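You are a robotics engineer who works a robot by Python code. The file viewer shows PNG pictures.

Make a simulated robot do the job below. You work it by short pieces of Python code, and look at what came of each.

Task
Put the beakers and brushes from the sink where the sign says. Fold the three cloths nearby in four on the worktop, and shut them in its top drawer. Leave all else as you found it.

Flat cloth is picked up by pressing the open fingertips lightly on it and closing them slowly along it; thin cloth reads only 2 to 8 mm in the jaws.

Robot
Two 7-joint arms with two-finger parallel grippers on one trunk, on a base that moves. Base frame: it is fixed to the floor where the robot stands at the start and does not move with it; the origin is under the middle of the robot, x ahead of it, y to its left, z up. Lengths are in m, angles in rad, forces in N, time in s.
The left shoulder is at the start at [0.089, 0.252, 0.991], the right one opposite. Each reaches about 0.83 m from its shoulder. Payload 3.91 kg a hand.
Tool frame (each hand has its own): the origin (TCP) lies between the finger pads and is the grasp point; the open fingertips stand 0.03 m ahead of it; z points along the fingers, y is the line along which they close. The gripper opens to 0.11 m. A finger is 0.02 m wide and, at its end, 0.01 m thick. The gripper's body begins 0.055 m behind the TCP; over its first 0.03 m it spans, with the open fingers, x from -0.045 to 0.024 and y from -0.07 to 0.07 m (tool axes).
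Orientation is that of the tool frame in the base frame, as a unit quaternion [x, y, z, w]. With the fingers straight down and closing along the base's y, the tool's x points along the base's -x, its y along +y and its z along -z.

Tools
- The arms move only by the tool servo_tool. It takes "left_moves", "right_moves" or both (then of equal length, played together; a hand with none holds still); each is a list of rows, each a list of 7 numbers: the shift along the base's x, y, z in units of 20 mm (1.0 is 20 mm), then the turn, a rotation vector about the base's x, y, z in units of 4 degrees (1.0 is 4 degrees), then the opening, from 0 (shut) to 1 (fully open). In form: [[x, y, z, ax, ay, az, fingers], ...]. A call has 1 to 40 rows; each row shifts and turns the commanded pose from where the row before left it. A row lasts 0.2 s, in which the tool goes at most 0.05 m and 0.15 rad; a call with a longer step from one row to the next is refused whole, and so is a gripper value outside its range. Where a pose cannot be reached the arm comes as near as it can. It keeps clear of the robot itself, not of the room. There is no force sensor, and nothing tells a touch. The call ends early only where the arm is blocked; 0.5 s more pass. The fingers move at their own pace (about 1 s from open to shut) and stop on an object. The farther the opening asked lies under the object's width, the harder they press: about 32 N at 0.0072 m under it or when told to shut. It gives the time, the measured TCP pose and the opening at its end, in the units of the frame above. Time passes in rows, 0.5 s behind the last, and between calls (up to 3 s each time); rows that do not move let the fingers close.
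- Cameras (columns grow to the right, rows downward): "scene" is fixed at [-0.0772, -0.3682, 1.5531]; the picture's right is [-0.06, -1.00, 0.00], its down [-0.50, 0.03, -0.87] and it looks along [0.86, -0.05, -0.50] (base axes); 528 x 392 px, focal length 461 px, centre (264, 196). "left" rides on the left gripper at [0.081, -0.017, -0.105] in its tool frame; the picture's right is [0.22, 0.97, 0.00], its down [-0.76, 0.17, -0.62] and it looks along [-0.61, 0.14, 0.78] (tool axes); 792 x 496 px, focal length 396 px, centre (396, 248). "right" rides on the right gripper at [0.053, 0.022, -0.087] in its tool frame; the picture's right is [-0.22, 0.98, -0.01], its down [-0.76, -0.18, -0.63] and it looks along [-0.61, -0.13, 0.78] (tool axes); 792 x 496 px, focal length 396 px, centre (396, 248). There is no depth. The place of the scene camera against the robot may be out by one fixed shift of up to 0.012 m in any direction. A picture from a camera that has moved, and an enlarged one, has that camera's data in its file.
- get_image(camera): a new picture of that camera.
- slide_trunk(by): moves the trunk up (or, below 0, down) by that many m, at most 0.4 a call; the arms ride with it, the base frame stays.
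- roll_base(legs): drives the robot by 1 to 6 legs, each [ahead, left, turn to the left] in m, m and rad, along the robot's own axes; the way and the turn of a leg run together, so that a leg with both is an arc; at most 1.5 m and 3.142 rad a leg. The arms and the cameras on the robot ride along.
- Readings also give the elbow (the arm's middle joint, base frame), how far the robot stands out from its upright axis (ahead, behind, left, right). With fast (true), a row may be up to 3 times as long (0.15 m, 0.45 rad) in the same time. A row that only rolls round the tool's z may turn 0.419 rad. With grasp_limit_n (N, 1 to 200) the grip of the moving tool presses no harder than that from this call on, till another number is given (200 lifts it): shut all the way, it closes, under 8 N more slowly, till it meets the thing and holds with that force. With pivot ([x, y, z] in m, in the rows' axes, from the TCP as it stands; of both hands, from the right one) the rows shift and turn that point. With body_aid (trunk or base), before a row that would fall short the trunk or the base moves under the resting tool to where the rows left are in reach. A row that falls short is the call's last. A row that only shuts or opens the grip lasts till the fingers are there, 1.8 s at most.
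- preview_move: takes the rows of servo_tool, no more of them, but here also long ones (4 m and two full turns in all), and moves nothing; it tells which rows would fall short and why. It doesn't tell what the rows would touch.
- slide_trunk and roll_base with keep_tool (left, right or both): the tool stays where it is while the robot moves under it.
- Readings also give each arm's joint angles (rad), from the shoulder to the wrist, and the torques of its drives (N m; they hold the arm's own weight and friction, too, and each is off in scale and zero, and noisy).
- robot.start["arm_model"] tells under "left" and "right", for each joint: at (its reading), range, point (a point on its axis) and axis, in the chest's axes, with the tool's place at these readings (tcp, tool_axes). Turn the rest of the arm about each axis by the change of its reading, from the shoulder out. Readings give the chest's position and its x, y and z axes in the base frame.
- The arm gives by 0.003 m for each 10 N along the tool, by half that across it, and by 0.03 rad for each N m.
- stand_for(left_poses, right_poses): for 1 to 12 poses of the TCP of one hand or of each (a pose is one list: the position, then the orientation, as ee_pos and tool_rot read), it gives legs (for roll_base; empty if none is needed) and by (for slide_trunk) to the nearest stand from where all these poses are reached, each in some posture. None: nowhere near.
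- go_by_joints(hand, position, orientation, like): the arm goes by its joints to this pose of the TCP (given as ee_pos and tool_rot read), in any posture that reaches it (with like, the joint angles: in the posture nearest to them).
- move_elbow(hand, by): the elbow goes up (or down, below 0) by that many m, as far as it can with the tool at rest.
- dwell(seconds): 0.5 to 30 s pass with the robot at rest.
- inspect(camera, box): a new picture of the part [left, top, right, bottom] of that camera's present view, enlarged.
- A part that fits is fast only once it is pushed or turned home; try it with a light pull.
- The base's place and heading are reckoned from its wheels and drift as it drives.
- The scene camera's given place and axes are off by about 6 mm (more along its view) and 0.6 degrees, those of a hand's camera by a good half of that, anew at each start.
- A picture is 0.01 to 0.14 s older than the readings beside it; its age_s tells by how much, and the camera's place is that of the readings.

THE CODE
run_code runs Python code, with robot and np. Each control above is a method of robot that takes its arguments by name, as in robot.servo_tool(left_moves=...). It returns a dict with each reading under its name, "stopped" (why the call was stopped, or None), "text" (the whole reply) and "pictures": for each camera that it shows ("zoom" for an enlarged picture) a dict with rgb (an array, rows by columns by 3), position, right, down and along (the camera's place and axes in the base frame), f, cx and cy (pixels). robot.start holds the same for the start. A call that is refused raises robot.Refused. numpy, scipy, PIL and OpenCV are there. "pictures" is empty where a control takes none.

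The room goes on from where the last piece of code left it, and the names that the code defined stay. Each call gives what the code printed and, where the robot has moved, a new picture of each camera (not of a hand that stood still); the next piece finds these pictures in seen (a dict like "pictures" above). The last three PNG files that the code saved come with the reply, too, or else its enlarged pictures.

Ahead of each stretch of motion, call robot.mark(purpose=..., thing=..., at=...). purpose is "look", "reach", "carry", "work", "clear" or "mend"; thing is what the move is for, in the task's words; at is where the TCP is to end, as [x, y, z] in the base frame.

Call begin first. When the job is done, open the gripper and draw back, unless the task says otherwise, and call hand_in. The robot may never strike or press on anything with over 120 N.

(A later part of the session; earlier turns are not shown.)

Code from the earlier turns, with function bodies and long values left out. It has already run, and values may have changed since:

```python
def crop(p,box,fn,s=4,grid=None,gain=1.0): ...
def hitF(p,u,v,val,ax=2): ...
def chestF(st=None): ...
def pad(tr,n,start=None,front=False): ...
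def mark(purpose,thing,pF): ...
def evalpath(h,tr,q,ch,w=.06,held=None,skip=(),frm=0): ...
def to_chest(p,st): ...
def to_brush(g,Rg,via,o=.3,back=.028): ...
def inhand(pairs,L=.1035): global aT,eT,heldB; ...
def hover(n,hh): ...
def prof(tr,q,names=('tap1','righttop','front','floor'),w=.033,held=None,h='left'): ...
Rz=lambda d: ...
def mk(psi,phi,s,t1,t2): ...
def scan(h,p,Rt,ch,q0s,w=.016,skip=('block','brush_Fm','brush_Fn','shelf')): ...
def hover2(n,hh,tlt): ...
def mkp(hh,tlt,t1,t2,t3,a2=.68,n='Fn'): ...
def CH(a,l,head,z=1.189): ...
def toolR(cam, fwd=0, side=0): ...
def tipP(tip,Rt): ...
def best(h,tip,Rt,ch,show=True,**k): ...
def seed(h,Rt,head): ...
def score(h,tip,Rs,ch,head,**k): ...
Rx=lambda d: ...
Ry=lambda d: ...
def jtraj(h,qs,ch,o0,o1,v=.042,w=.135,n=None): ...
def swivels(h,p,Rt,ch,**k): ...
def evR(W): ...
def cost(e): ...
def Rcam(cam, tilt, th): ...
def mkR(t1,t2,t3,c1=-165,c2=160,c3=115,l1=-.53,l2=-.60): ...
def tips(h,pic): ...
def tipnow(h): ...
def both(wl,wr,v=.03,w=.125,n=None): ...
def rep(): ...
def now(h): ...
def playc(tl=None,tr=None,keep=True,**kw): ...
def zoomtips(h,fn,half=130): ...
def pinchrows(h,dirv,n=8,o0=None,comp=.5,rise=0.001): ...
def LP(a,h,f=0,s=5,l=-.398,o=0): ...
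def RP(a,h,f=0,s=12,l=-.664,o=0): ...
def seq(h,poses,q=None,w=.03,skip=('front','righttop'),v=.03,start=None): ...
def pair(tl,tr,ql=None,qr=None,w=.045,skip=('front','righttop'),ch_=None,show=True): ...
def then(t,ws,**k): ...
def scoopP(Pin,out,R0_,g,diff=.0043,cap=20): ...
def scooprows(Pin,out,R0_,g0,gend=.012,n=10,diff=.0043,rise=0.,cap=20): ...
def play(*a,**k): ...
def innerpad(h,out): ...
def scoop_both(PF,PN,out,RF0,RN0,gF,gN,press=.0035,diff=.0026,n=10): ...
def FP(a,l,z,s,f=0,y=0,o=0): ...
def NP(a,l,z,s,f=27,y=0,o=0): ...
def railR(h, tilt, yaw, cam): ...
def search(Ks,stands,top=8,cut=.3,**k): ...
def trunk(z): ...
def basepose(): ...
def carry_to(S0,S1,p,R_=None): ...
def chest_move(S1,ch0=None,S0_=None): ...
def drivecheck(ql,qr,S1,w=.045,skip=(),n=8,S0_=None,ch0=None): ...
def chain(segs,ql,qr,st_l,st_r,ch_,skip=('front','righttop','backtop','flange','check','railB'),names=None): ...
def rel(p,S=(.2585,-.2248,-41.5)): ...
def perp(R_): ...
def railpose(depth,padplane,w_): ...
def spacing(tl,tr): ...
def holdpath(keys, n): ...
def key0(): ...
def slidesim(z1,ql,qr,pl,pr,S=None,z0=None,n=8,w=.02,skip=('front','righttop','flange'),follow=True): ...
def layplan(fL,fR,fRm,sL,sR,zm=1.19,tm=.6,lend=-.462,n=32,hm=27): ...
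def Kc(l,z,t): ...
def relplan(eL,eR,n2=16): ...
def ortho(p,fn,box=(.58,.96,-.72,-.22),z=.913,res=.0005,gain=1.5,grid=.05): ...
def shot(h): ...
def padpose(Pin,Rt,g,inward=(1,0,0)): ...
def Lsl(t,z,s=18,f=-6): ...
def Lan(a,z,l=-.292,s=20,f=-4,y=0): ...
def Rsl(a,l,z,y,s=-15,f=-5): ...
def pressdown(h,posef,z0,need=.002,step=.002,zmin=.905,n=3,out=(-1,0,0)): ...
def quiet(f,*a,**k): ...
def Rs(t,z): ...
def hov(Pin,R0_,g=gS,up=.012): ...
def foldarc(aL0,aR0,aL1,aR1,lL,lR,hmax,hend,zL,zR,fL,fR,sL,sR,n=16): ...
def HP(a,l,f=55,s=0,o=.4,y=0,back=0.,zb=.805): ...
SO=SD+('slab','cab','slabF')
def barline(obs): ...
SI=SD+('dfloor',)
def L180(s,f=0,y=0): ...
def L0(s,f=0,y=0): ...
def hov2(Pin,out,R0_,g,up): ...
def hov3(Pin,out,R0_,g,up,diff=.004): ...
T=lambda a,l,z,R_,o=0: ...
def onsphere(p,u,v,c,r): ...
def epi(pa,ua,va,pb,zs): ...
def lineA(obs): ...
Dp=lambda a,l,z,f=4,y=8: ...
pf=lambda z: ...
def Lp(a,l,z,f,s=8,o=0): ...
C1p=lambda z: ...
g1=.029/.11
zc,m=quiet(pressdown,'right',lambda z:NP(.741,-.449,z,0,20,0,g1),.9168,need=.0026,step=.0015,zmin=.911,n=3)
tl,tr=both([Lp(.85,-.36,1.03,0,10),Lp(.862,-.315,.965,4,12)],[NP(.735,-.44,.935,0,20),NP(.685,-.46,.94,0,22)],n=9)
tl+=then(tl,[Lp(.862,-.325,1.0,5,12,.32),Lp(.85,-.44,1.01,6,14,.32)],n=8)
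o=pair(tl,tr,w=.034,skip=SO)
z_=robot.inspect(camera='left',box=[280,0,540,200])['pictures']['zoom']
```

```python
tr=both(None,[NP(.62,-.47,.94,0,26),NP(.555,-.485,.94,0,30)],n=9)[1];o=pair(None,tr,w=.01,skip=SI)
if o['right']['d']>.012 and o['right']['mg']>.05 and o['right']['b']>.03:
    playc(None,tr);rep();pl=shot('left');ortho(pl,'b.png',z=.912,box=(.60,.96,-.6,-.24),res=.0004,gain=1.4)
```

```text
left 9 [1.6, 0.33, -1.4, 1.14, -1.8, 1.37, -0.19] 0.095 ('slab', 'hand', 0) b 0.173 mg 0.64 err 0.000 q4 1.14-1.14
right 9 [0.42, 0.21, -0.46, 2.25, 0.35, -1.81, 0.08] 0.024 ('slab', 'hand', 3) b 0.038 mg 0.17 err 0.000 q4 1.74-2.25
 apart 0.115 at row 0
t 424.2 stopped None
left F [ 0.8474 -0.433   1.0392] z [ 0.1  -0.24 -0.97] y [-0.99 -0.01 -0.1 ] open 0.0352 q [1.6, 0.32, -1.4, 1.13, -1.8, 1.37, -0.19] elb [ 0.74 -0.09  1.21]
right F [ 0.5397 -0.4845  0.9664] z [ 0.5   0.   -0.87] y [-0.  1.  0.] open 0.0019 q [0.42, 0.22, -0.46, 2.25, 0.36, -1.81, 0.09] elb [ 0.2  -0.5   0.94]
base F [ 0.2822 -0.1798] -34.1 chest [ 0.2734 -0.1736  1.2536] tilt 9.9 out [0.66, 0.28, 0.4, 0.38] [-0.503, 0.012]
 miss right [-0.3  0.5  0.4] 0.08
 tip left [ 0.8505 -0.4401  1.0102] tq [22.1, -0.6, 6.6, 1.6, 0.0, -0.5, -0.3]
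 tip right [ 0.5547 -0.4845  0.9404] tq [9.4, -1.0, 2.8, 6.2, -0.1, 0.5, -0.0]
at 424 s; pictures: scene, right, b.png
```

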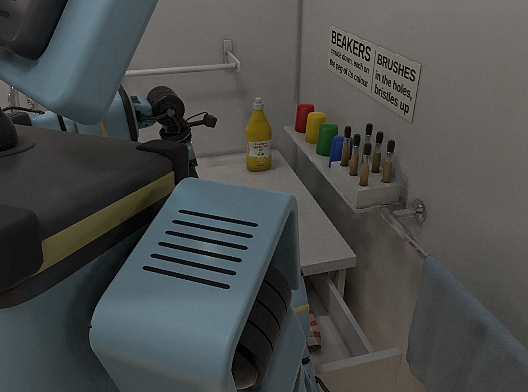

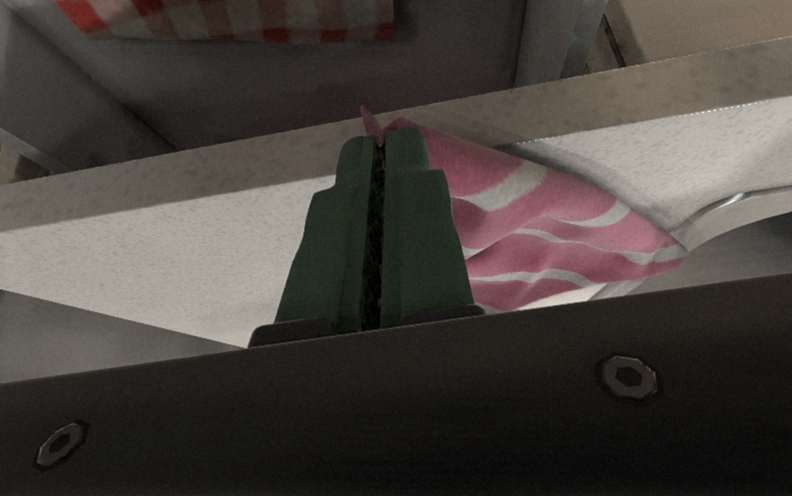

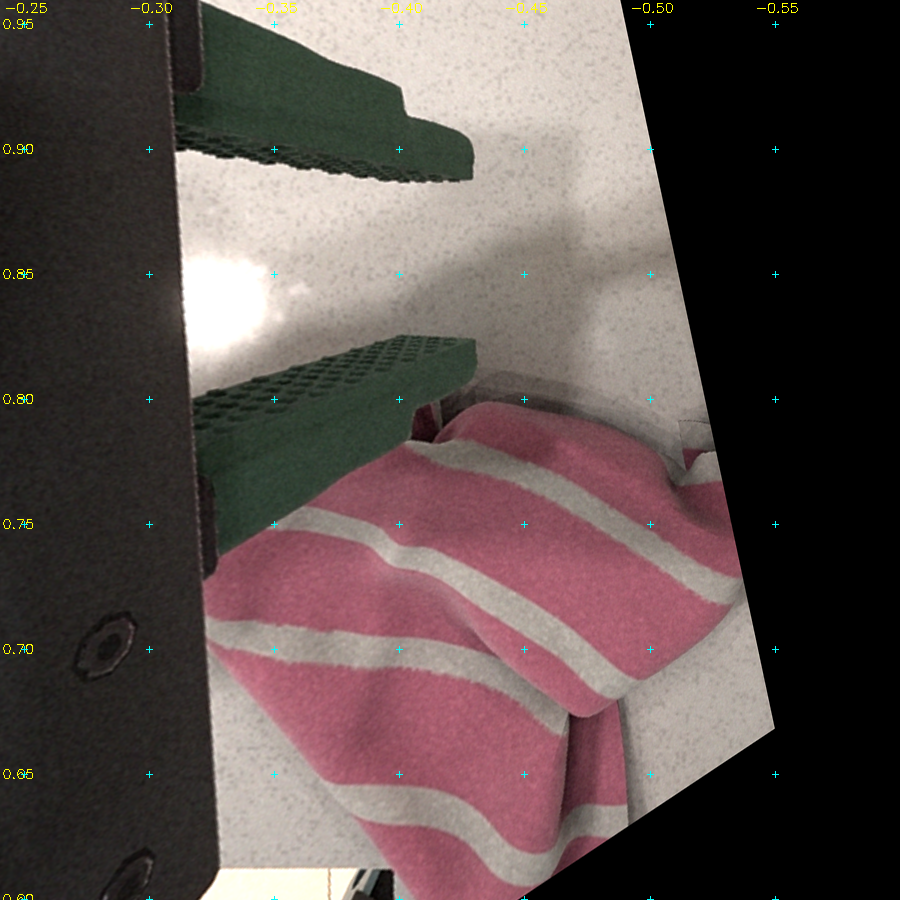

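```python
tl=both([Lp(.775,-.545,.985,4,20,.30)],None,n=7)[0];o=pair(tl,None,w=.034,skip=SO)
if o['dd']>.03 and o['left']['err']<.001:
    playc(tl,None);rep();pl=shot('left');ortho(pl,'b.png',z=.912,box=(.64,.86,-.62,-.42),res=.00025,gain=1.5)
```

```text
left 7 [1.56, 0.06, -1.4, 0.95, -1.85, 1.24, -0.12] 0.126 ('tap1', 'elbow', 0) b 0.145 mg 0.46 err 0.000 q4 0.95-1.12
right 7 [0.42, 0.22, -0.46, 2.24, 0.36, -1.81, 0.09] 0.070 ('dfront', 'fore', 0) b 0.051 mg 0.20 err 0.000 q4 2.24-2.24
 apart 0.165 at row 6
t 426.2 stopped None
left F [ 0.7736 -0.5354  1.0135] z [ 0.07 -0.34 -0.94] y [-1.   -0.   -0.07] open 0.0334 q [1.56, 0.06, -1.4, 0.94, -1.84, 1.24, -0.12] elb [ 0.7  -0.17  1.19]
right F [ 0.5399 -0.4846  0.9663] z [ 0.5   0.   -0.87] y [-0.  1.  0.] open 0.0019 q [0.42, 0.22, -0.46, 2.24, 0.36, -1.81, 0.09] elb [ 0.2  -0.5   0.94]
base F [ 0.2822 -0.1798] -34.1 chest [ 0.2734 -0.1736  1.2536] tilt 9.9 out [0.65, 0.28, 0.31, 0.38] [-0.503, 0.012]
 miss left [ 0.6 -0.6  0.4] 0.38
 tip left [ 0.7756 -0.5455  0.9853] tq [21.7, -0.6, 5.7, 2.0, 0.1, -0.6, -0.3]
 tip right [ 0.5549 -0.4846  0.9403] tq [8.8, -0.6, 2.7, 6.6, -0.1, 0.5, -0.0]
at 426 s; pictures: scene, left, b.png
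```

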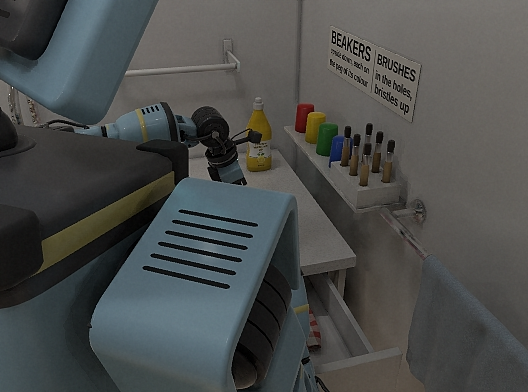

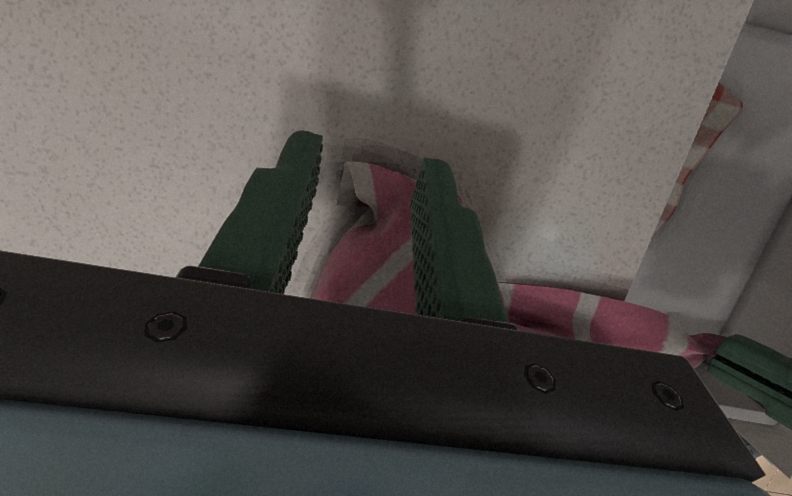

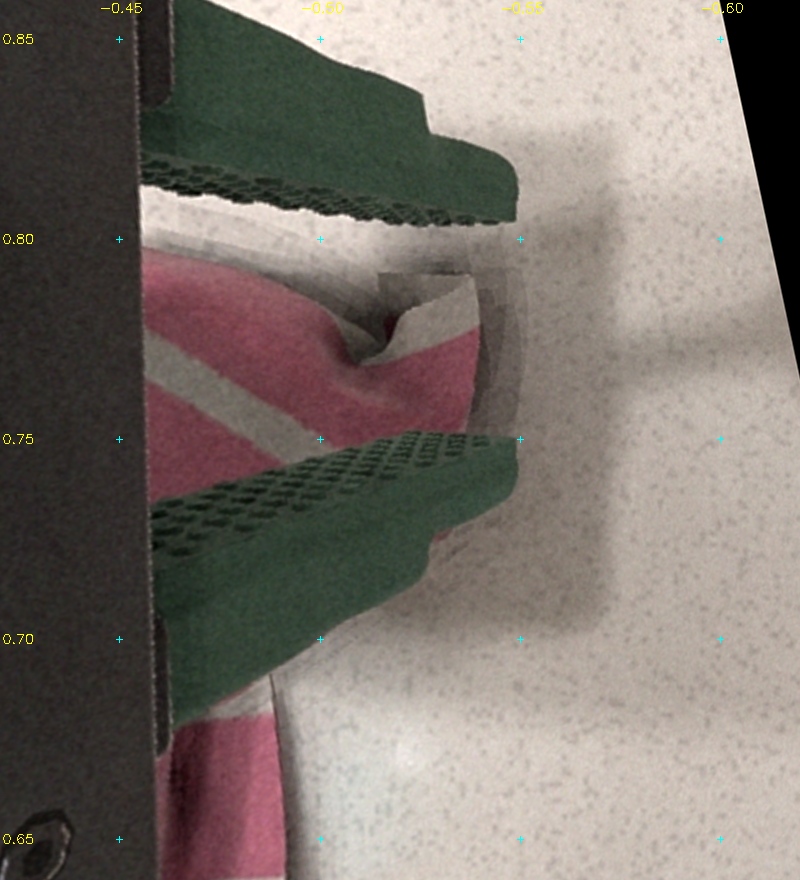

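```python
z_=robot.inspect(camera='left',box=[300,135,450,250])['pictures']['zoom'];crop(z_,(0,0,z_['rgb'].shape[1],z_['rgb'].shape[0]),'a.png',2,50,2.2)
```

```text
at 426 s; pictures: a.png
```

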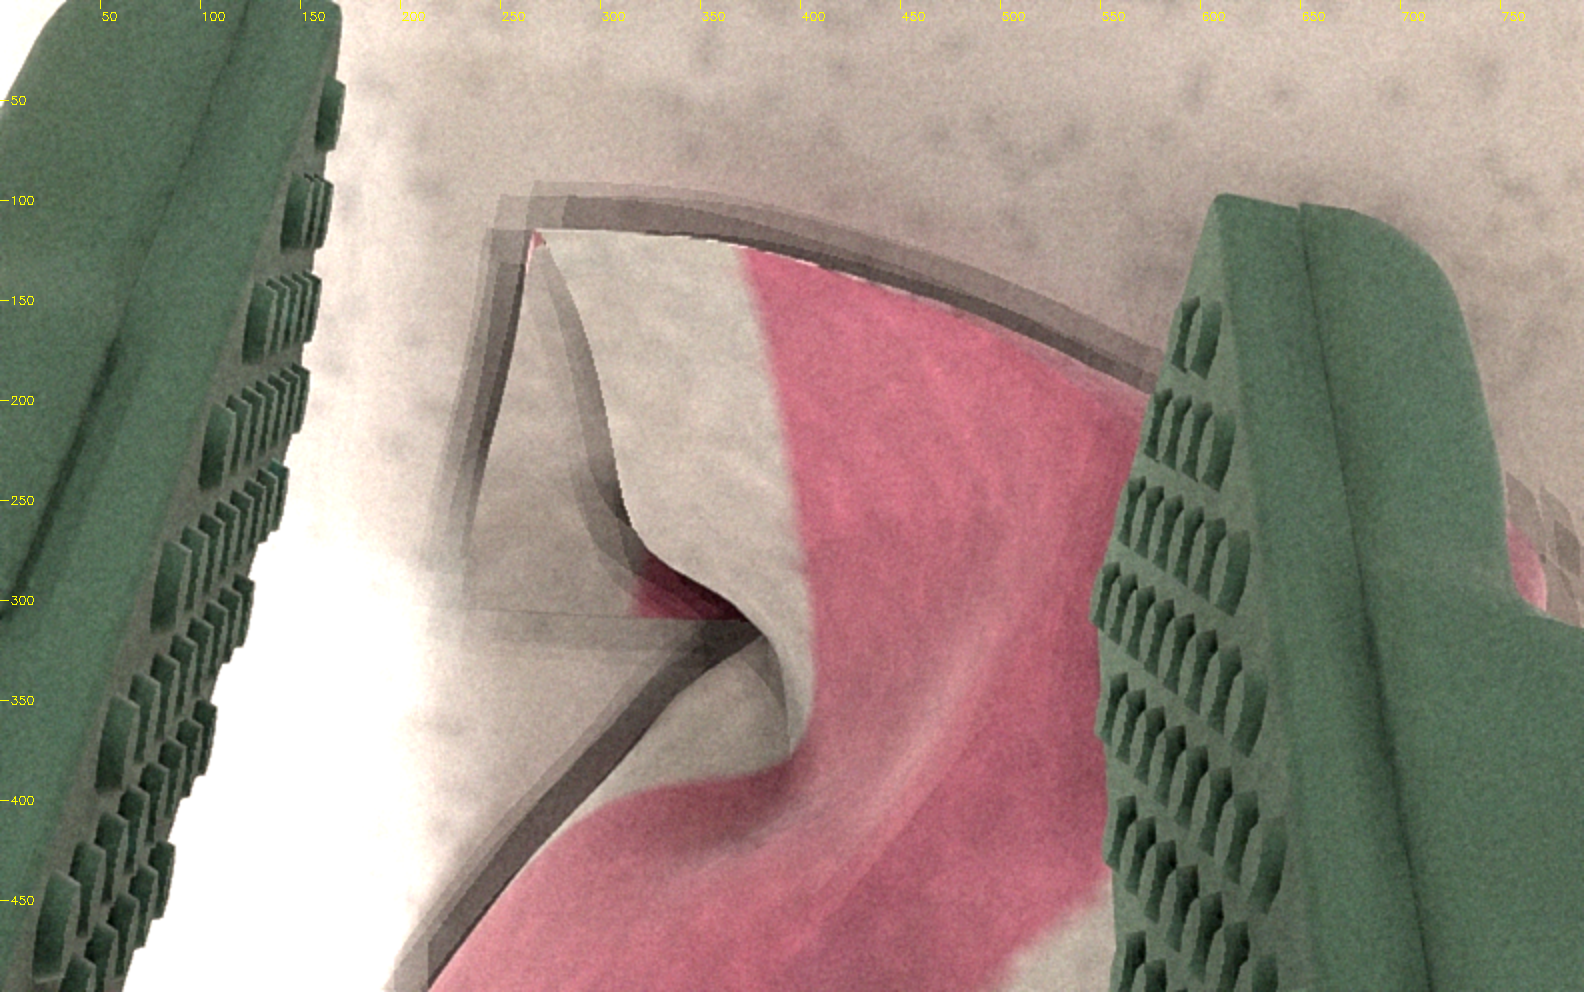

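```python
C2p=lambda z:FP(.769,-.5175,z,0,20,0,.03/.11)
tl=both([T(.772,-.53,.975,toolR(-45,14,12),.28),C2p(.952),C2p(.932)],None,n=14)[0];o=pair(tl,None,w=.03,skip=SO)
e=evalpath('left',then(tl,[C2p(.91)]),o['left']['q'],chestF(),skip=SO);print(e['q'].round(2),e['err'])
if o['dd']>.03 and o['left']['err']<.001 and e['err']<.001:
    playc(tl,None);rep();pl=shot('left');ortho(pl,'b.png',z=.913,box=(.68,.84,-.58,-.44),res=.0002,gain=1.5)
```

```text
left 14 [1.5, -0.13, -1.48, 0.8, -2.18, 1.48, 1.56] 0.148 ('shelf', 'hand', 0) b 0.130 mg 0.27 err 0.000 q4 0.80-1.02
right 14 [0.42, 0.22, -0.46, 2.24, 0.36, -1.81, 0.09] 0.070 ('dfront', 'fore', 0) b 0.051 mg 0.20 err 0.000 q4 2.24-2.24
 apart 0.114 at row 13
[ 1.46 -0.15 -1.5   0.76 -2.2   1.43  1.55] 4.1227382243834324e-06
t 429.5 stopped None
left F [ 0.7594 -0.5178  0.9609] z [ 0.34  0.   -0.94] y [ 0. -1.  0.] open 0.0306 q [1.5, -0.13, -1.49, 0.8, -2.17, 1.47, 1.56] elb [ 0.65 -0.21  1.17]
right F [ 0.5399 -0.4846  0.9664] z [ 0.5   0.   -0.87] y [-0.  1.  0.] open 0.0019 q [0.42, 0.22, -0.46, 2.25, 0.36, -1.81, 0.09] elb [ 0.2  -0.5   0.94]
base F [ 0.2822 -0.1798] -34.1 chest [ 0.2734 -0.1736  1.2536] tilt 9.9 out [0.62, 0.28, 0.31, 0.38] [-0.503, 0.012]
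 miss left [ 0.7 -0.3  0.7] 0.29
 tip left [ 0.7697 -0.5178  0.9327] tq [21.2, -2.0, 4.4, 2.3, -0.2, -0.3, -0.4]
 tip right [ 0.5549 -0.4846  0.9404] tq [8.8, -0.7, 2.6, 6.4, -0.2, 0.6, -0.0]
at 429 s; pictures: scene, left, b.png
```

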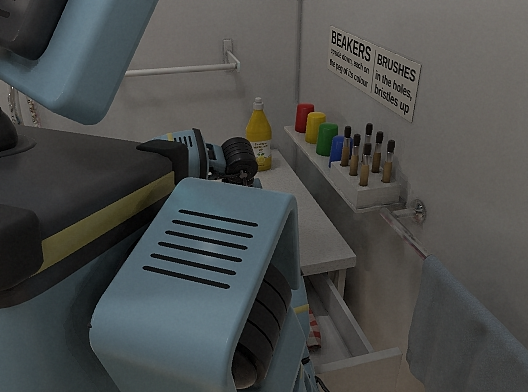

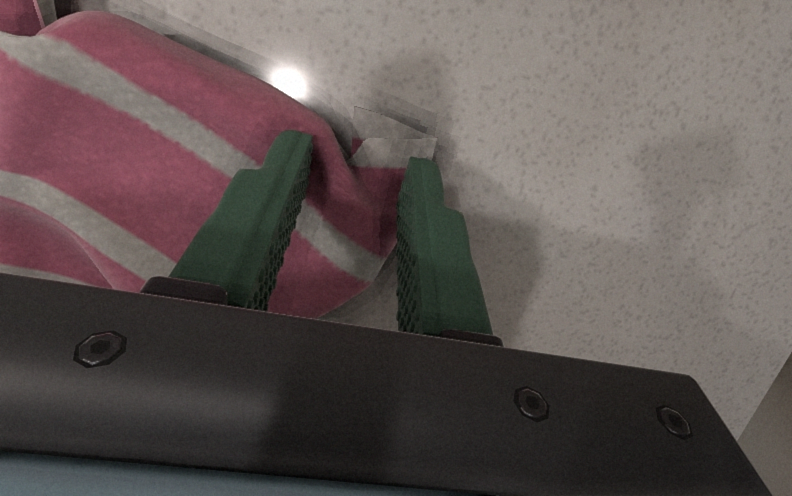

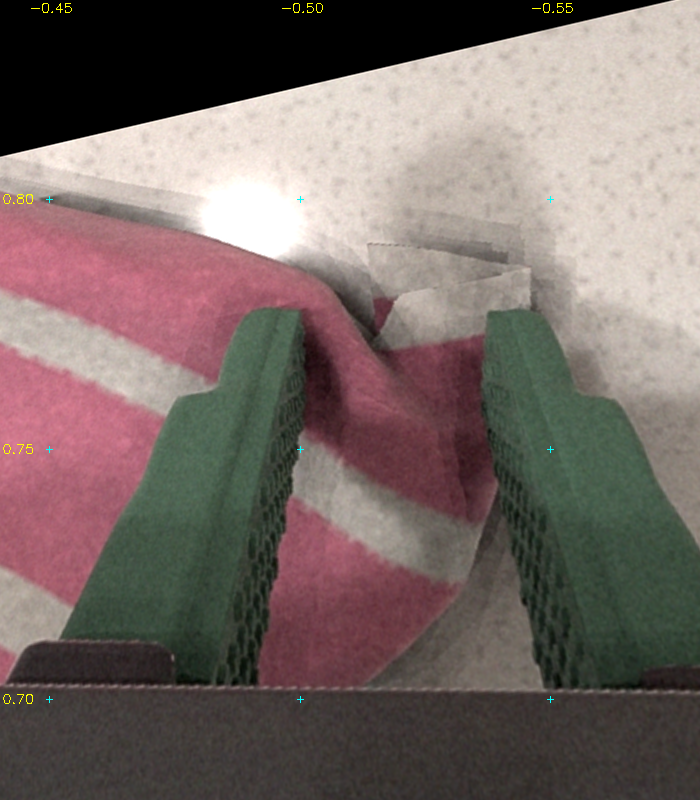

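```python
zc,m=quiet(pressdown,'left',lambda z:FP(.769,-.5185,z,0,20,0,.03/.11),.9112,need=.003,step=.0015,zmin=.905,n=4);print(zc,m)
if m>.002:
    playc(pinchrows('left',(0,1,0),n=6),None,grasp_limit_n=200)
rep();zoomtips('left','a.png',200);
```

```text
0.9099092213764228 0.0032999999999999696
t 432.6 stopped None
left F [ 0.7591 -0.505   0.9423] z [ 0.35 -0.01 -0.94] y [-0.   -1.    0.01] open 0.0082 q [1.47, -0.08, -1.51, 0.89, -2.2, 1.46, 1.61] elb [ 0.66 -0.2   1.16]
right F [ 0.5396 -0.4846  0.9663] z [ 0.5   0.   -0.87] y [-0.  1.  0.] open 0.0019 q [0.42, 0.22, -0.46, 2.24, 0.36, -1.81, 0.09] elb [ 0.2  -0.5   0.94]
base F [ 0.2822 -0.1798] -34.1 chest [ 0.2731 -0.1734  1.2534] tilt 9.9 out [0.62, 0.28, 0.31, 0.38] [-0.503, 0.012]
 miss left [ 0.4 -1.5  3.2] 0.68
 tip left [ 0.7695 -0.5054  0.9141] tq [17.8, -0.8, 4.0, 1.5, -0.0, -0.1, -0.4]
 tip right [ 0.5546 -0.4845  0.9403] tq [9.4, -1.1, 2.8, 6.5, -0.2, 0.5, -0.0]
at 433 s; pictures: scene, left, a.png
```

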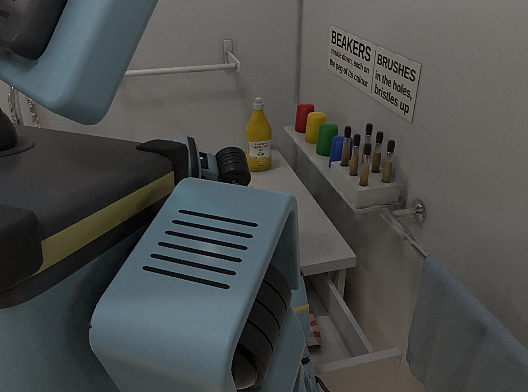

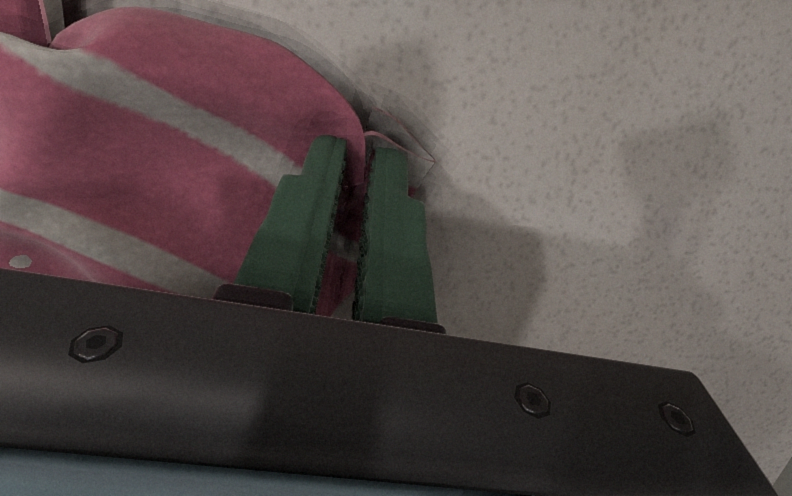

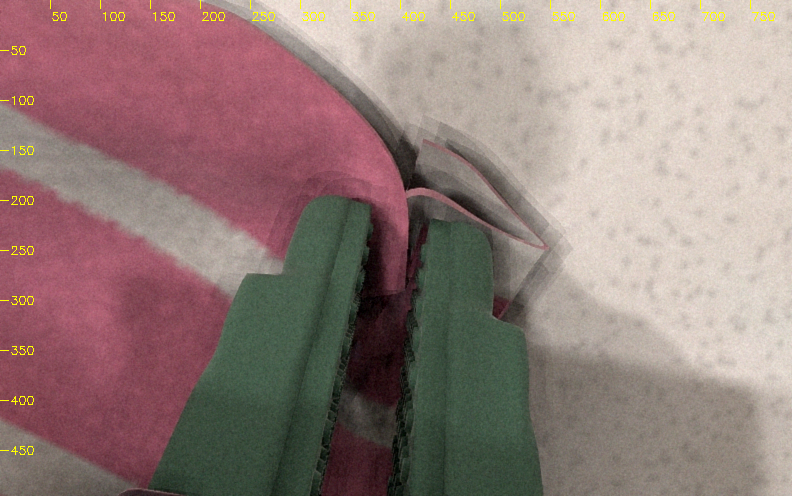

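```python
aR,aL=.643,.876
def UF(l,z,fL,fR,sL=5,sR=0,dz=.025,aL_=None,aR_=None,dl=0): return FP(aL_ or aL,l+dl,z-dz,sL,fL),NP(aR_ or aR,l,z,sR,fR)
def two(ks,n): return both([k[0] for k in ks],[k[1] for k in ks],n=n)
for lh,fR in[(-.31,50),(-.33,45),(-.33,55)]:
    ks=[(FP(.79,-.495,.97,2,20),NP(.575,-.48,.995,0,38)),(FP(.84,-.42,1.10,5,20),NP(.613,-.41,1.125,0,fR-3)),UF(lh,1.245,20,fR)]
    tl,tr=two(ks,16);print(lh,fR,spacing(tl,tr));o=pair(tl,tr,w=.01,skip=SO)
    k2=[UF(lh-.035,1.20,20,fR-3),UF(lh-.11,1.13,20,fR-8,10),UF(lh-.195,1.05,20,fR-15,18),UF(lh-.14,1.02,18,30,10),UF(lh-.09,.975,15,28,5),UF(lh-.07,.935,15,25,0,dz=.007)]
    a=then(tl,[k[0] for k in k2],n=26);b=then(tr,[k[1] for k in k2],n=26);pair(a,b,o['left']['q'],o['right']['q'],w=.01,skip=SO)
```

```text
-0.31 50 (np.float64(0.2159), np.float64(0.2343))
left 16 [1.86, 0.55, -1.21, 1.46, -1.87, 1.88, 1.41] 0.124 ('tap1', 'elbow', 11) b 0.135 mg 0.13 err 0.000 q4 0.91-1.46
right 16 [1.52, -0.03, -0.93, 2.13, 0.75, -1.96, 1.02] 0.032 ('dfront', 'elbow', 6) b 0.043 mg 0.04 err 0.000 q4 2.13-2.36
 apart 0.109 at row 0
left 26 [1.46, 0.33, -1.42, 1.14, -2.09, 1.47, 1.41] 0.120 ('tap1', 'elbow', 6) b 0.153 mg 0.14 err 0.000 q4 0.96-1.45
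right 26 [1.04, 0.24, -1.18, 1.91, 0.63, -1.62, 0.76] 0.022 ('towel', 'elbow', 14) b 0.056 mg 0.05 err 0.000 q4 1.91-2.19
 apart 0.130 at row 18
-0.33 45 (np.float64(0.2157), np.float64(0.2343))
left 16 [1.87, 0.49, -1.22, 1.39, -1.89, 1.87, 1.4] 0.126 ('tap1', 'elbow', 11) b 0.135 mg 0.14 err 0.000 q4 0.91-1.39
right 16 [1.54, 0.01, -0.89, 2.08, 0.87, -1.97, 0.99] 0.039 ('dfront', 'elbow', 4) b 0.045 mg 0.03 err 0.000 q4 2.08-2.32
 apart 0.109 at row 0
left 26 [1.48, 0.26, -1.42, 1.04, -2.09, 1.46, 1.38] 0.127 ('tap1', 'elbow', 4) b 0.145 mg 0.15 err 0.000 q4 0.82-1.38
right 26 [1.03, 0.28, -1.15, 1.92, 0.65, -1.6, 0.72] 0.021 ('towel', 'elbow', 14) b 0.076 mg 0.04 err 0.000 q4 1.92-2.13
 apart 0.127 at row 17
-0.33 55 (np.float64(0.216), np.float64(0.2343))
left 16 [1.87, 0.49, -1.22, 1.39, -1.89, 1.87, 1.4] 0.126 ('tap1', 'elbow', 11) b 0.135 mg 0.14 err 0.000 q4 0.91-1.39
right 16 [1.39, -0.02, -0.87, 2.21, 0.6, -1.97, 0.89] 0.029 ('dfront', 'elbow', 7) b 0.038 mg 0.03 err 0.000 q4 2.21-2.40
 apart 0.109 at row 0
left 26 [1.48, 0.26, -1.42, 1.04, -2.09, 1.46, 1.38] 0.127 ('tap1', 'elbow', 4) b 0.145 mg 0.15 err 0.000 q4 0.82-1.38
right 26 [0.95, 0.24, -1.07, 1.92, 0.59, -1.66, 0.65] 0.031 ('towel', 'elbow', 14) b 0.054 mg 0.05 err 0.000 q4 1.92-2.25
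 apart 0.128 at row 18
at 433 s; pictures: none, as the robot has not moved
```

```python
lh=-.32
ks=[(FP(.79,-.495,.97,2,20),NP(.575,-.48,.995,-4,38)),(FP(.842,-.42,1.10,5,20),NP(.613,-.41,1.125,-12,47)),UF(lh,1.245,20,50,sR=-15)]
tl,tr=two(ks,17);print(spacing(tl,tr));o=pair(tl,tr,w=.01,skip=SO)
if o['right']['b']>.035 and o['right']['d']>.02 and o['right']['err']<.001:
    mark('mend','pink cloth',(.76,lh,1.26));playc(tl,tr);rep();pl,pr=shot('left'),shot('right')
    zoomtips('left','a.png',200);z_=robot.inspect(camera='scene',box=[110,60,290,200])['pictures']['zoom'];crop(z_,(0,0,z_['rgb'].shape[1],z_['rgb'].shape[0]),'b.png',1,None,1.7)
```

```text
(np.float64(0.2159), np.float64(0.2344))
left 17 [1.87, 0.52, -1.22, 1.42, -1.88, 1.87, 1.41] 0.125 ('tap1', 'elbow', 11) b 0.134 mg 0.13 err 0.000 q4 0.91-1.42
right 17 [1.29, -0.09, -0.71, 2.17, 0.68, -1.97, 0.95] 0.028 ('dfront', 'elbow', 7) b 0.036 mg 0.04 err 0.000 q4 2.17-2.34
 apart 0.109 at row 0
t 436.4 stopped None
left F [ 0.8667 -0.318   1.2494] z [ 0.34 -0.09 -0.94] y [-0.   -1.    0.09] open 0.0022 q [1.94, 0.54, -1.33, 1.42, -1.8, 1.8, 1.42] elb [ 0.76 -0.02  1.32]
right F [ 0.6195 -0.3251  1.2645] z [ 0.76  0.17 -0.62] y [-0.    0.97  0.26] open 0.0019 q [1.43, 0.05, -0.83, 2.17, 0.84, -1.82, 1.11] elb [ 0.42 -0.57  1.17]
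base F [ 0.2822 -0.1798] -34.1 chest [ 0.2733 -0.1735  1.2535] tilt 9.9 out [0.6, 0.28, 0.47, 0.33] [-0.503, 0.012]
 miss left [ 0.9 -0.5  1.3] 0.49
 miss right [-0.5 -0.1  0.9] 0.31
 tip left [ 0.8768 -0.3207  1.2213] tq [19.8, 0.0, 7.2, -0.0, -0.3, -0.6, -0.4]
 tip right [ 0.6424 -0.32    1.2458] tq [13.5, -1.2, 6.7, 1.5, -0.6, 0.7, 0.0]
at 437 s; pictures: scene, right, left, a.png, b.png
```

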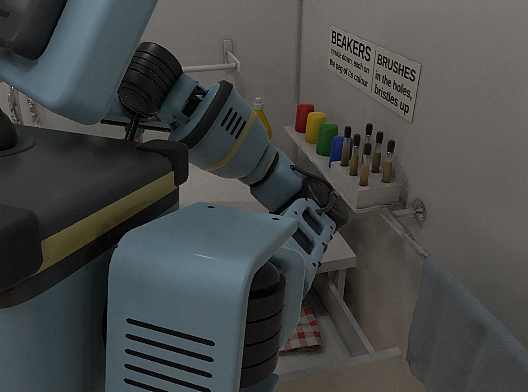

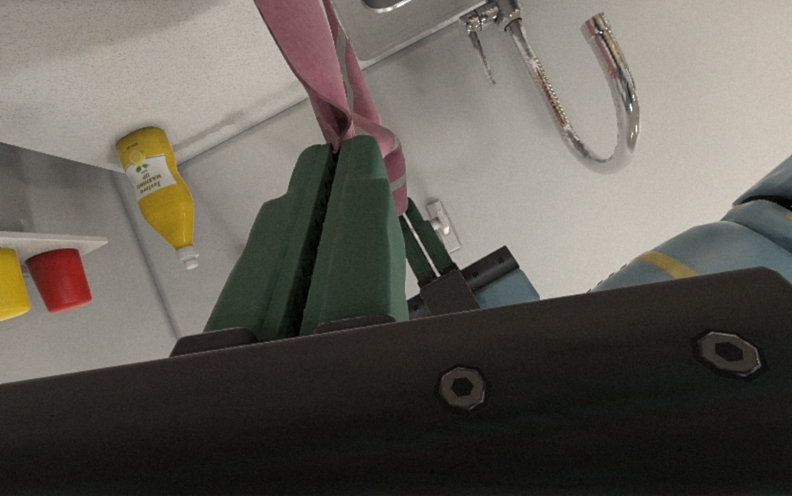

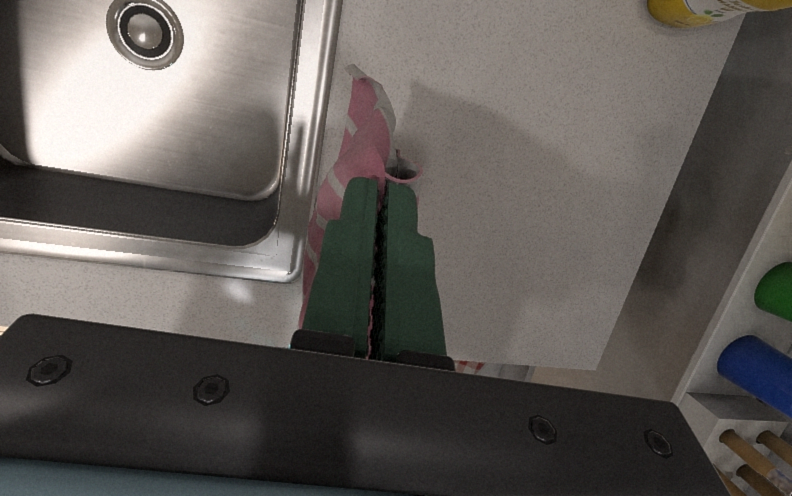

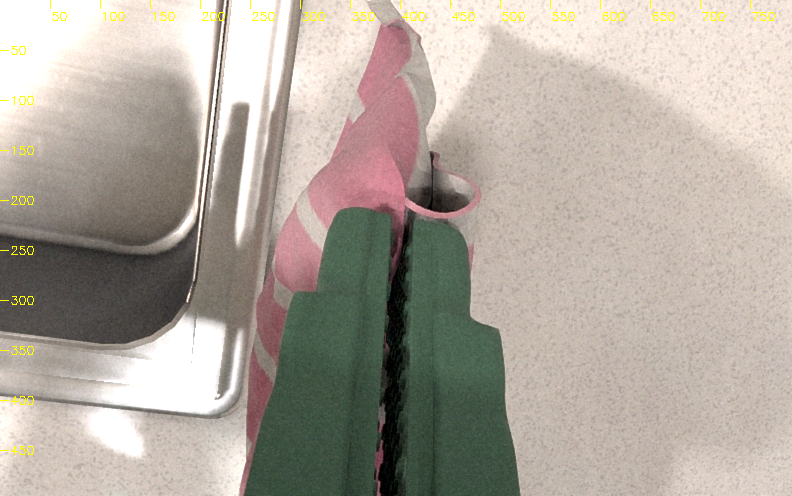

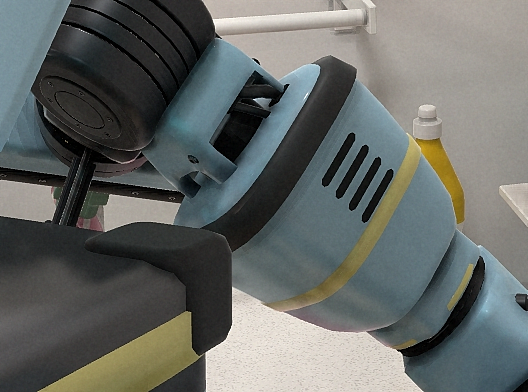

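```python
for z in(.92,.94,.96):print(z,hitF(pl,352,68,z),hitF(pl,383,88,z))
z_=robot.inspect(camera='left',box=[300,45,460,200])['pictures']['zoom'];crop(z_,(0,0,z_['rgb'].shape[1],z_['rgb'].shape[0]),'a.png',2,None,1.5)
z_=robot.inspect(camera='right',box=[230,0,470,240])['pictures']['zoom'];crop(z_,(0,0,z_['rgb'].shape[1],z_['rgb'].shape[0]),'b.png',2,None,1.5)
```

```text
0.92 [ 0.9474 -0.32    0.92  ] [ 0.9355 -0.3548  0.92  ]
0.94 [ 0.9457 -0.3189  0.94  ] [ 0.9343 -0.3521  0.94  ]
0.96 [ 0.9439 -0.3179  0.96  ] [ 0.9331 -0.3495  0.96  ]
at 440 s; pictures: a.png, b.png
```

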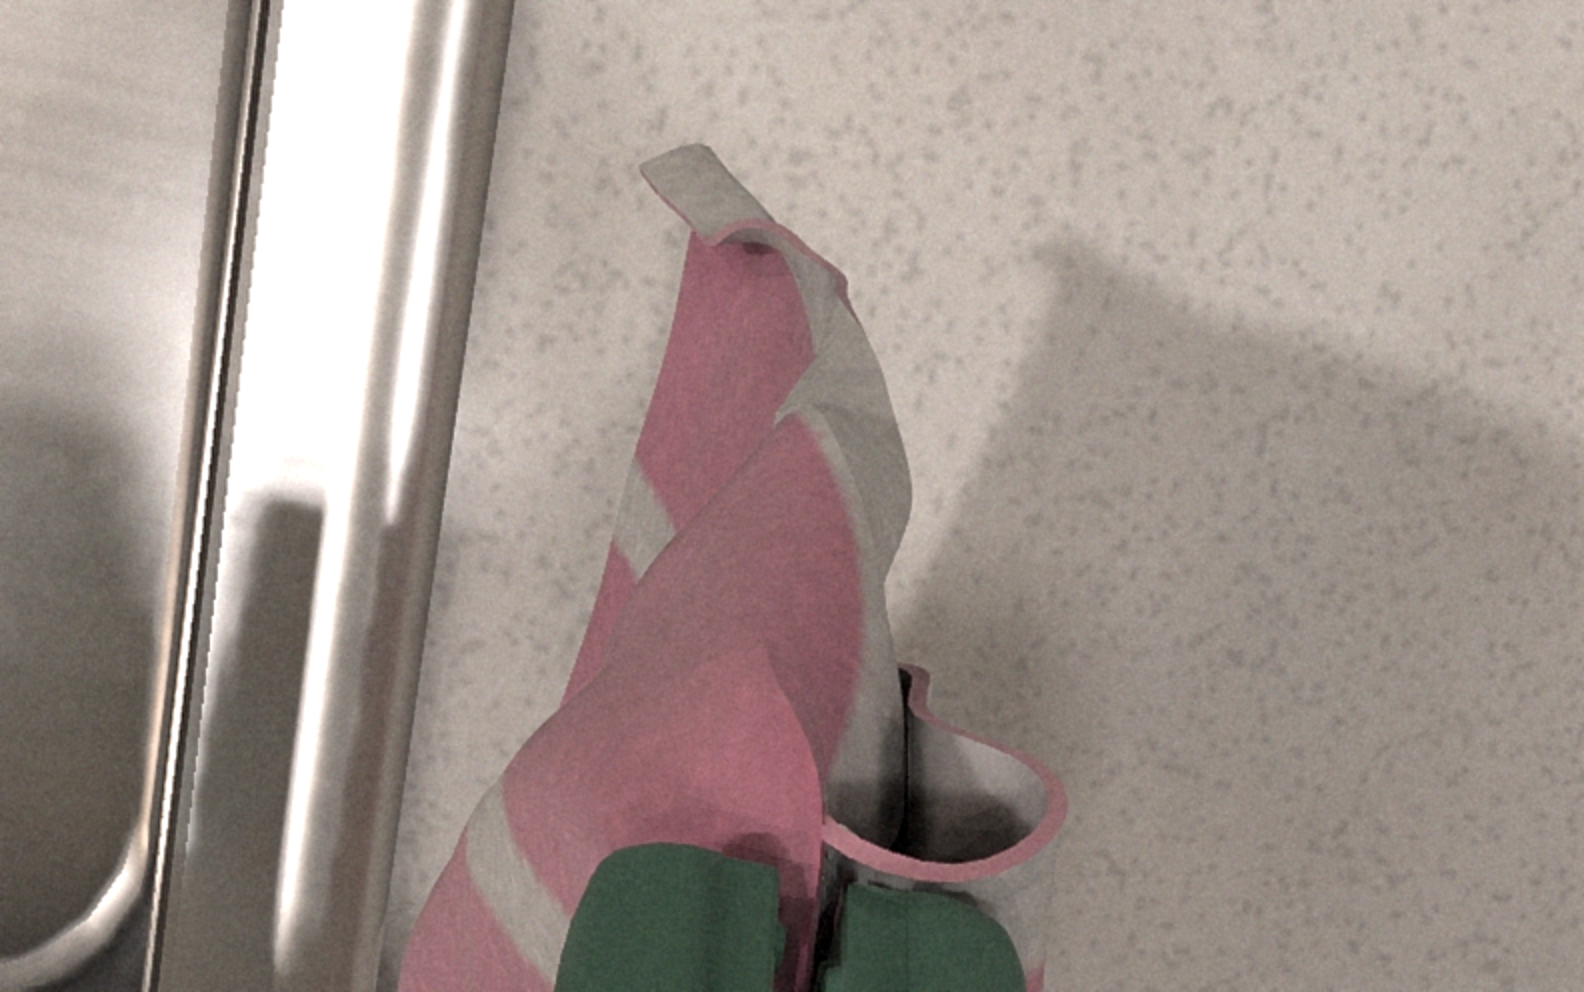

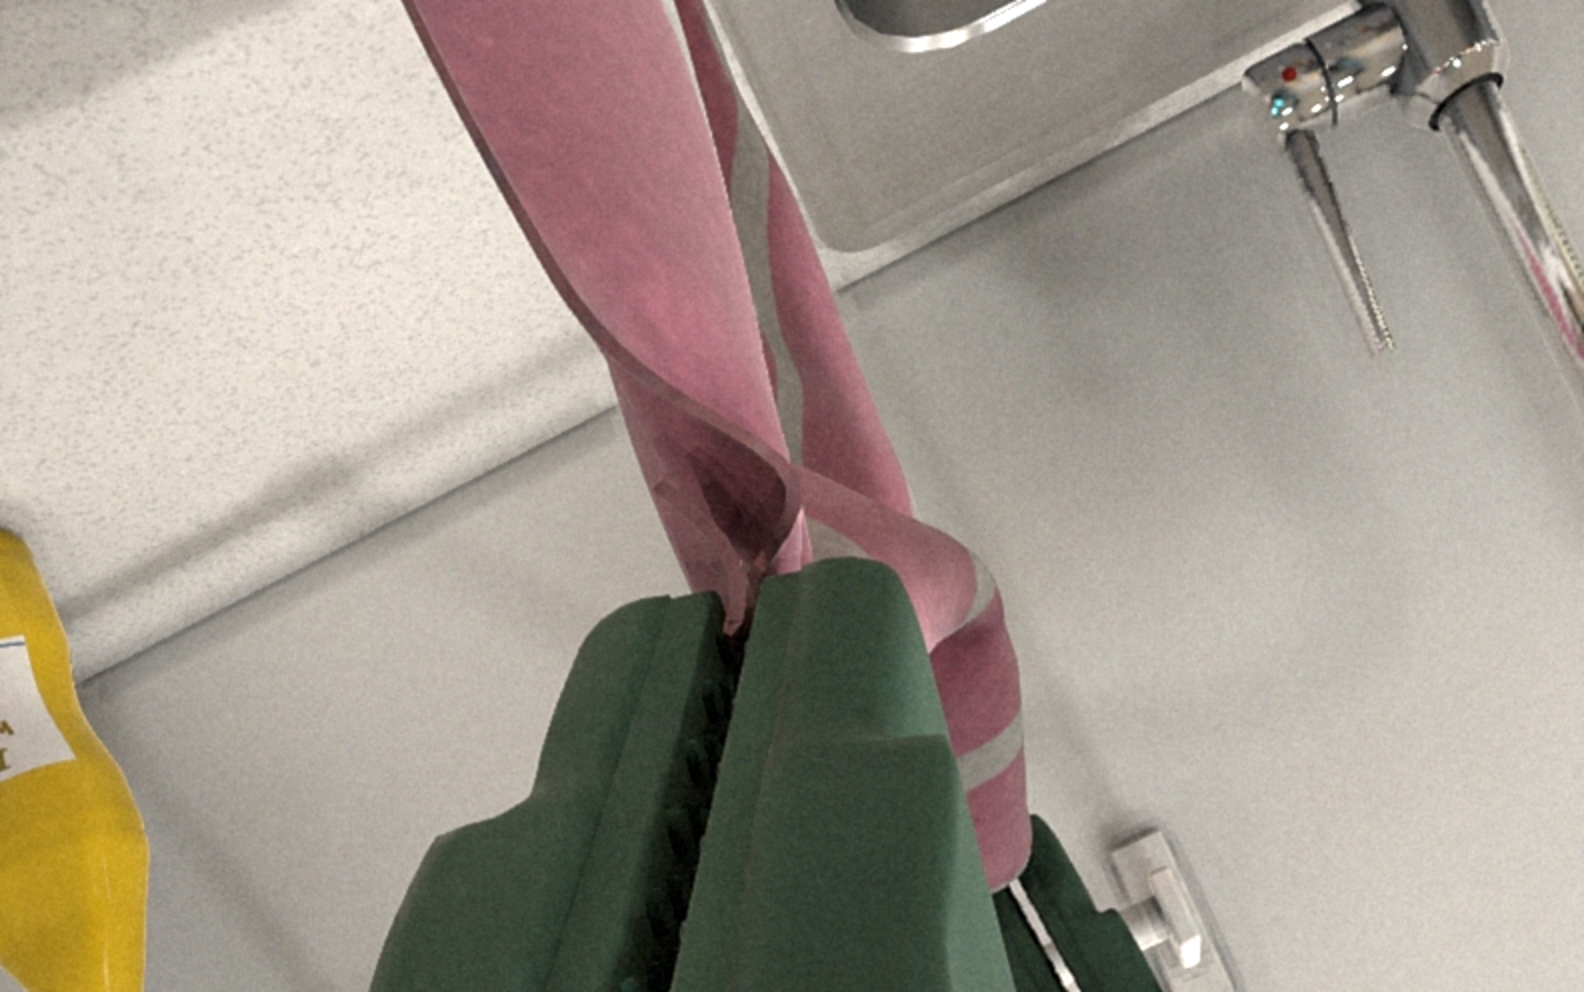

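```python
aR,aL=.630,.868
k2=[UF(-.335,1.212,20,46,5,-12,dz=.033),UF(-.405,1.165,20,42,10,-8,dz=.035),UF(-.475,1.11,22,38,16,-3,dz=.035),UF(-.535,1.058,24,36,22,0,dz=.035)]
tl,tr=two(k2,15);print(spacing(tl,tr));o=pair(tl,tr,w=.01,skip=SO)
if o['right']['b']>.03 and o['right']['d']>.012 and o['left']['err']<.001 and o['left']['mg']>.1:
    mark('work','pink cloth',(.75,-.38,.96));playc(tl,tr);rep();pl,pr=shot('left'),shot('right')
    ortho(pl,'a.png',z=.912,box=(.58,.98,-.66,-.24),gain=1.3);ortho(pr,'b.png',z=.917,box=(.58,.98,-.66,-.24),gain=1.3)
```

```text
(np.float64(0.2367), np.float64(0.2406))
left 15 [1.61, 0.09, -1.45, 0.94, -2.14, 1.18, 1.59] 0.126 ('tap1', 'elbow', 5) b 0.148 mg 0.22 err 0.000 q4 0.94-1.47
right 15 [1.12, 0.59, -0.85, 2.07, 0.89, -1.54, 0.52] 0.009 ('towel', 'elbow', 14) b 0.071 mg 0.16 err 0.000 q4 2.07-2.21
 apart 0.136 at row 14
at 440 s; pictures: none, as the robot has not moved
```

```python
res=[]
for fe,se in[(36,10),(44,8),(44,15),(50,10),(36,18)]:
    k2=[UF(-.335,1.212,20,48,5,-10,dz=.033),UF(-.405,1.165,20,(48*2+fe)/3,10,-3,dz=.035),UF(-.472,1.11,22,(48+2*fe)/3,16,se/2,dz=.035),UF(-.53,1.058,24,fe,22,se,dz=.035)]
    tl,tr=two(k2,15);o=pair(tl,tr,w=.01,skip=SO,show=False);e=o['right'];print(fe,se,round(e['d'],3),e['wl'],round(e['b'],3),round(e['mg'],2),e['q'].round(2));res.append((min(e['d'],e['b']-.015,e['mg']/3),tl,tr,fe,se))
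s_,tl,tr,fe,se=max(res,key=lambda x:x[0]);print(s_,fe,se)
if s_>.015:
    mark('work','pink cloth',(.75,-.38,.96));playc(tl,tr);rep();pl,pr=shot('left'),shot('right')
    ortho(pl,'a.png',z=.912,box=(.58,.98,-.66,-.24),gain=1.3);ortho(pr,'b.png',z=.917,box=(.58,.98,-.66,-.24),gain=1.3)
```

```text
36 10 0.009 ('towel', 'elbow', 14) 0.067 0.16 [ 1.2   0.57 -1.    2.11  0.76 -1.6   0.57]
44 8 0.002 ('towel', 'elbow', 14) 0.067 0.16 [ 1.12  0.64 -0.97  2.18  0.68 -1.44  0.58]
44 15 0.003 ('towel', 'elbow', 14) 0.067 0.16 [ 1.16  0.63 -1.05  2.2   0.58 -1.5   0.58]
50 10 -0.001 ('towel', 'elbow', 14) 0.067 0.16 [ 1.08  0.69 -1.    2.23  0.56 -1.34  0.6 ]
36 18 0.013 ('towel', 'elbow', 14) 0.067 0.16 [ 1.25  0.55 -1.09  2.13  0.65 -1.66  0.57]
0.013156733298057596 36 18
at 440 s; pictures: none, as the robot has not moved
```

```python
fe,se=32,16
k2=[UF(-.33,1.212,20,48,5,-10,dz=.033),UF(-.40,1.165,20,(48*2+fe)/3,10,-3,dz=.035),UF(-.463,1.11,22,(48+2*fe)/3,16,se/2,dz=.035),UF(-.518,1.058,24,fe,22,se,dz=.035)]
tl,tr=two(k2,15);o=pair(tl,tr,w=.01,skip=SO)
if o['right']['d']>.015:
    mark('work','pink cloth',(.75,-.38,.96));playc(tl,tr);rep();pl,pr=shot('left'),shot('right')
    ortho(pl,'a.png',z=.912,box=(.58,.98,-.66,-.24),gain=1.3);ortho(pr,'b.png',z=.917,box=(.58,.98,-.66,-.24),gain=1.3)
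```

```text
left 15 [1.61, 0.16, -1.45, 1.05, -2.15, 1.2, 1.63] 0.124 ('tap1', 'elbow', 6) b 0.155 mg 0.21 err 0.000 q4 1.05-1.48
right 15 [1.28, 0.5, -1.09, 2.1, 0.72, -1.73, 0.6] 0.021 ('towel', 'elbow', 14) b 0.065 mg 0.16 err 0.000 q4 2.10-2.23
 apart 0.124 at row 14
t 443.2 stopped None
left F [ 0.8567 -0.508   1.0492] z [ 0.4  -0.35 -0.85] y [ 0.   -0.92  0.38] open 0.0022 q [1.6, 0.16, -1.44, 1.05, -2.15, 1.2, 1.62] elb [ 0.72 -0.14  1.21]
right F [ 0.614  -0.5115  1.0825] z [ 0.53 -0.23 -0.81] y [ 0.    0.96 -0.27] open 0.0019 q [1.36, 0.54, -1.18, 2.1, 0.78, -1.66, 0.67] elb [ 0.3  -0.67  1.15]
base F [ 0.2821 -0.1798] -34.1 chest [ 0.2732 -0.1735  1.2536] tilt 9.9 out [0.69, 0.28, 0.35, 0.47] [-0.503, 0.012]
 miss left [ 0.9 -0.3  0.8] 0.38
 miss right [-0.1 -0.5  0. ] 0.47
 tip left [ 0.8688 -0.5184  1.0238] tq [23.1, -0.2, 6.2, 2.0, -0.3, -0.5, -0.2]
 tip right [ 0.6299 -0.5184  1.0581] tq [15.3, -0.3, 8.1, 2.8, -0.7, 0.1, -0.0]
at 443 s; pictures: scene, right, left, a.png, b.png
```

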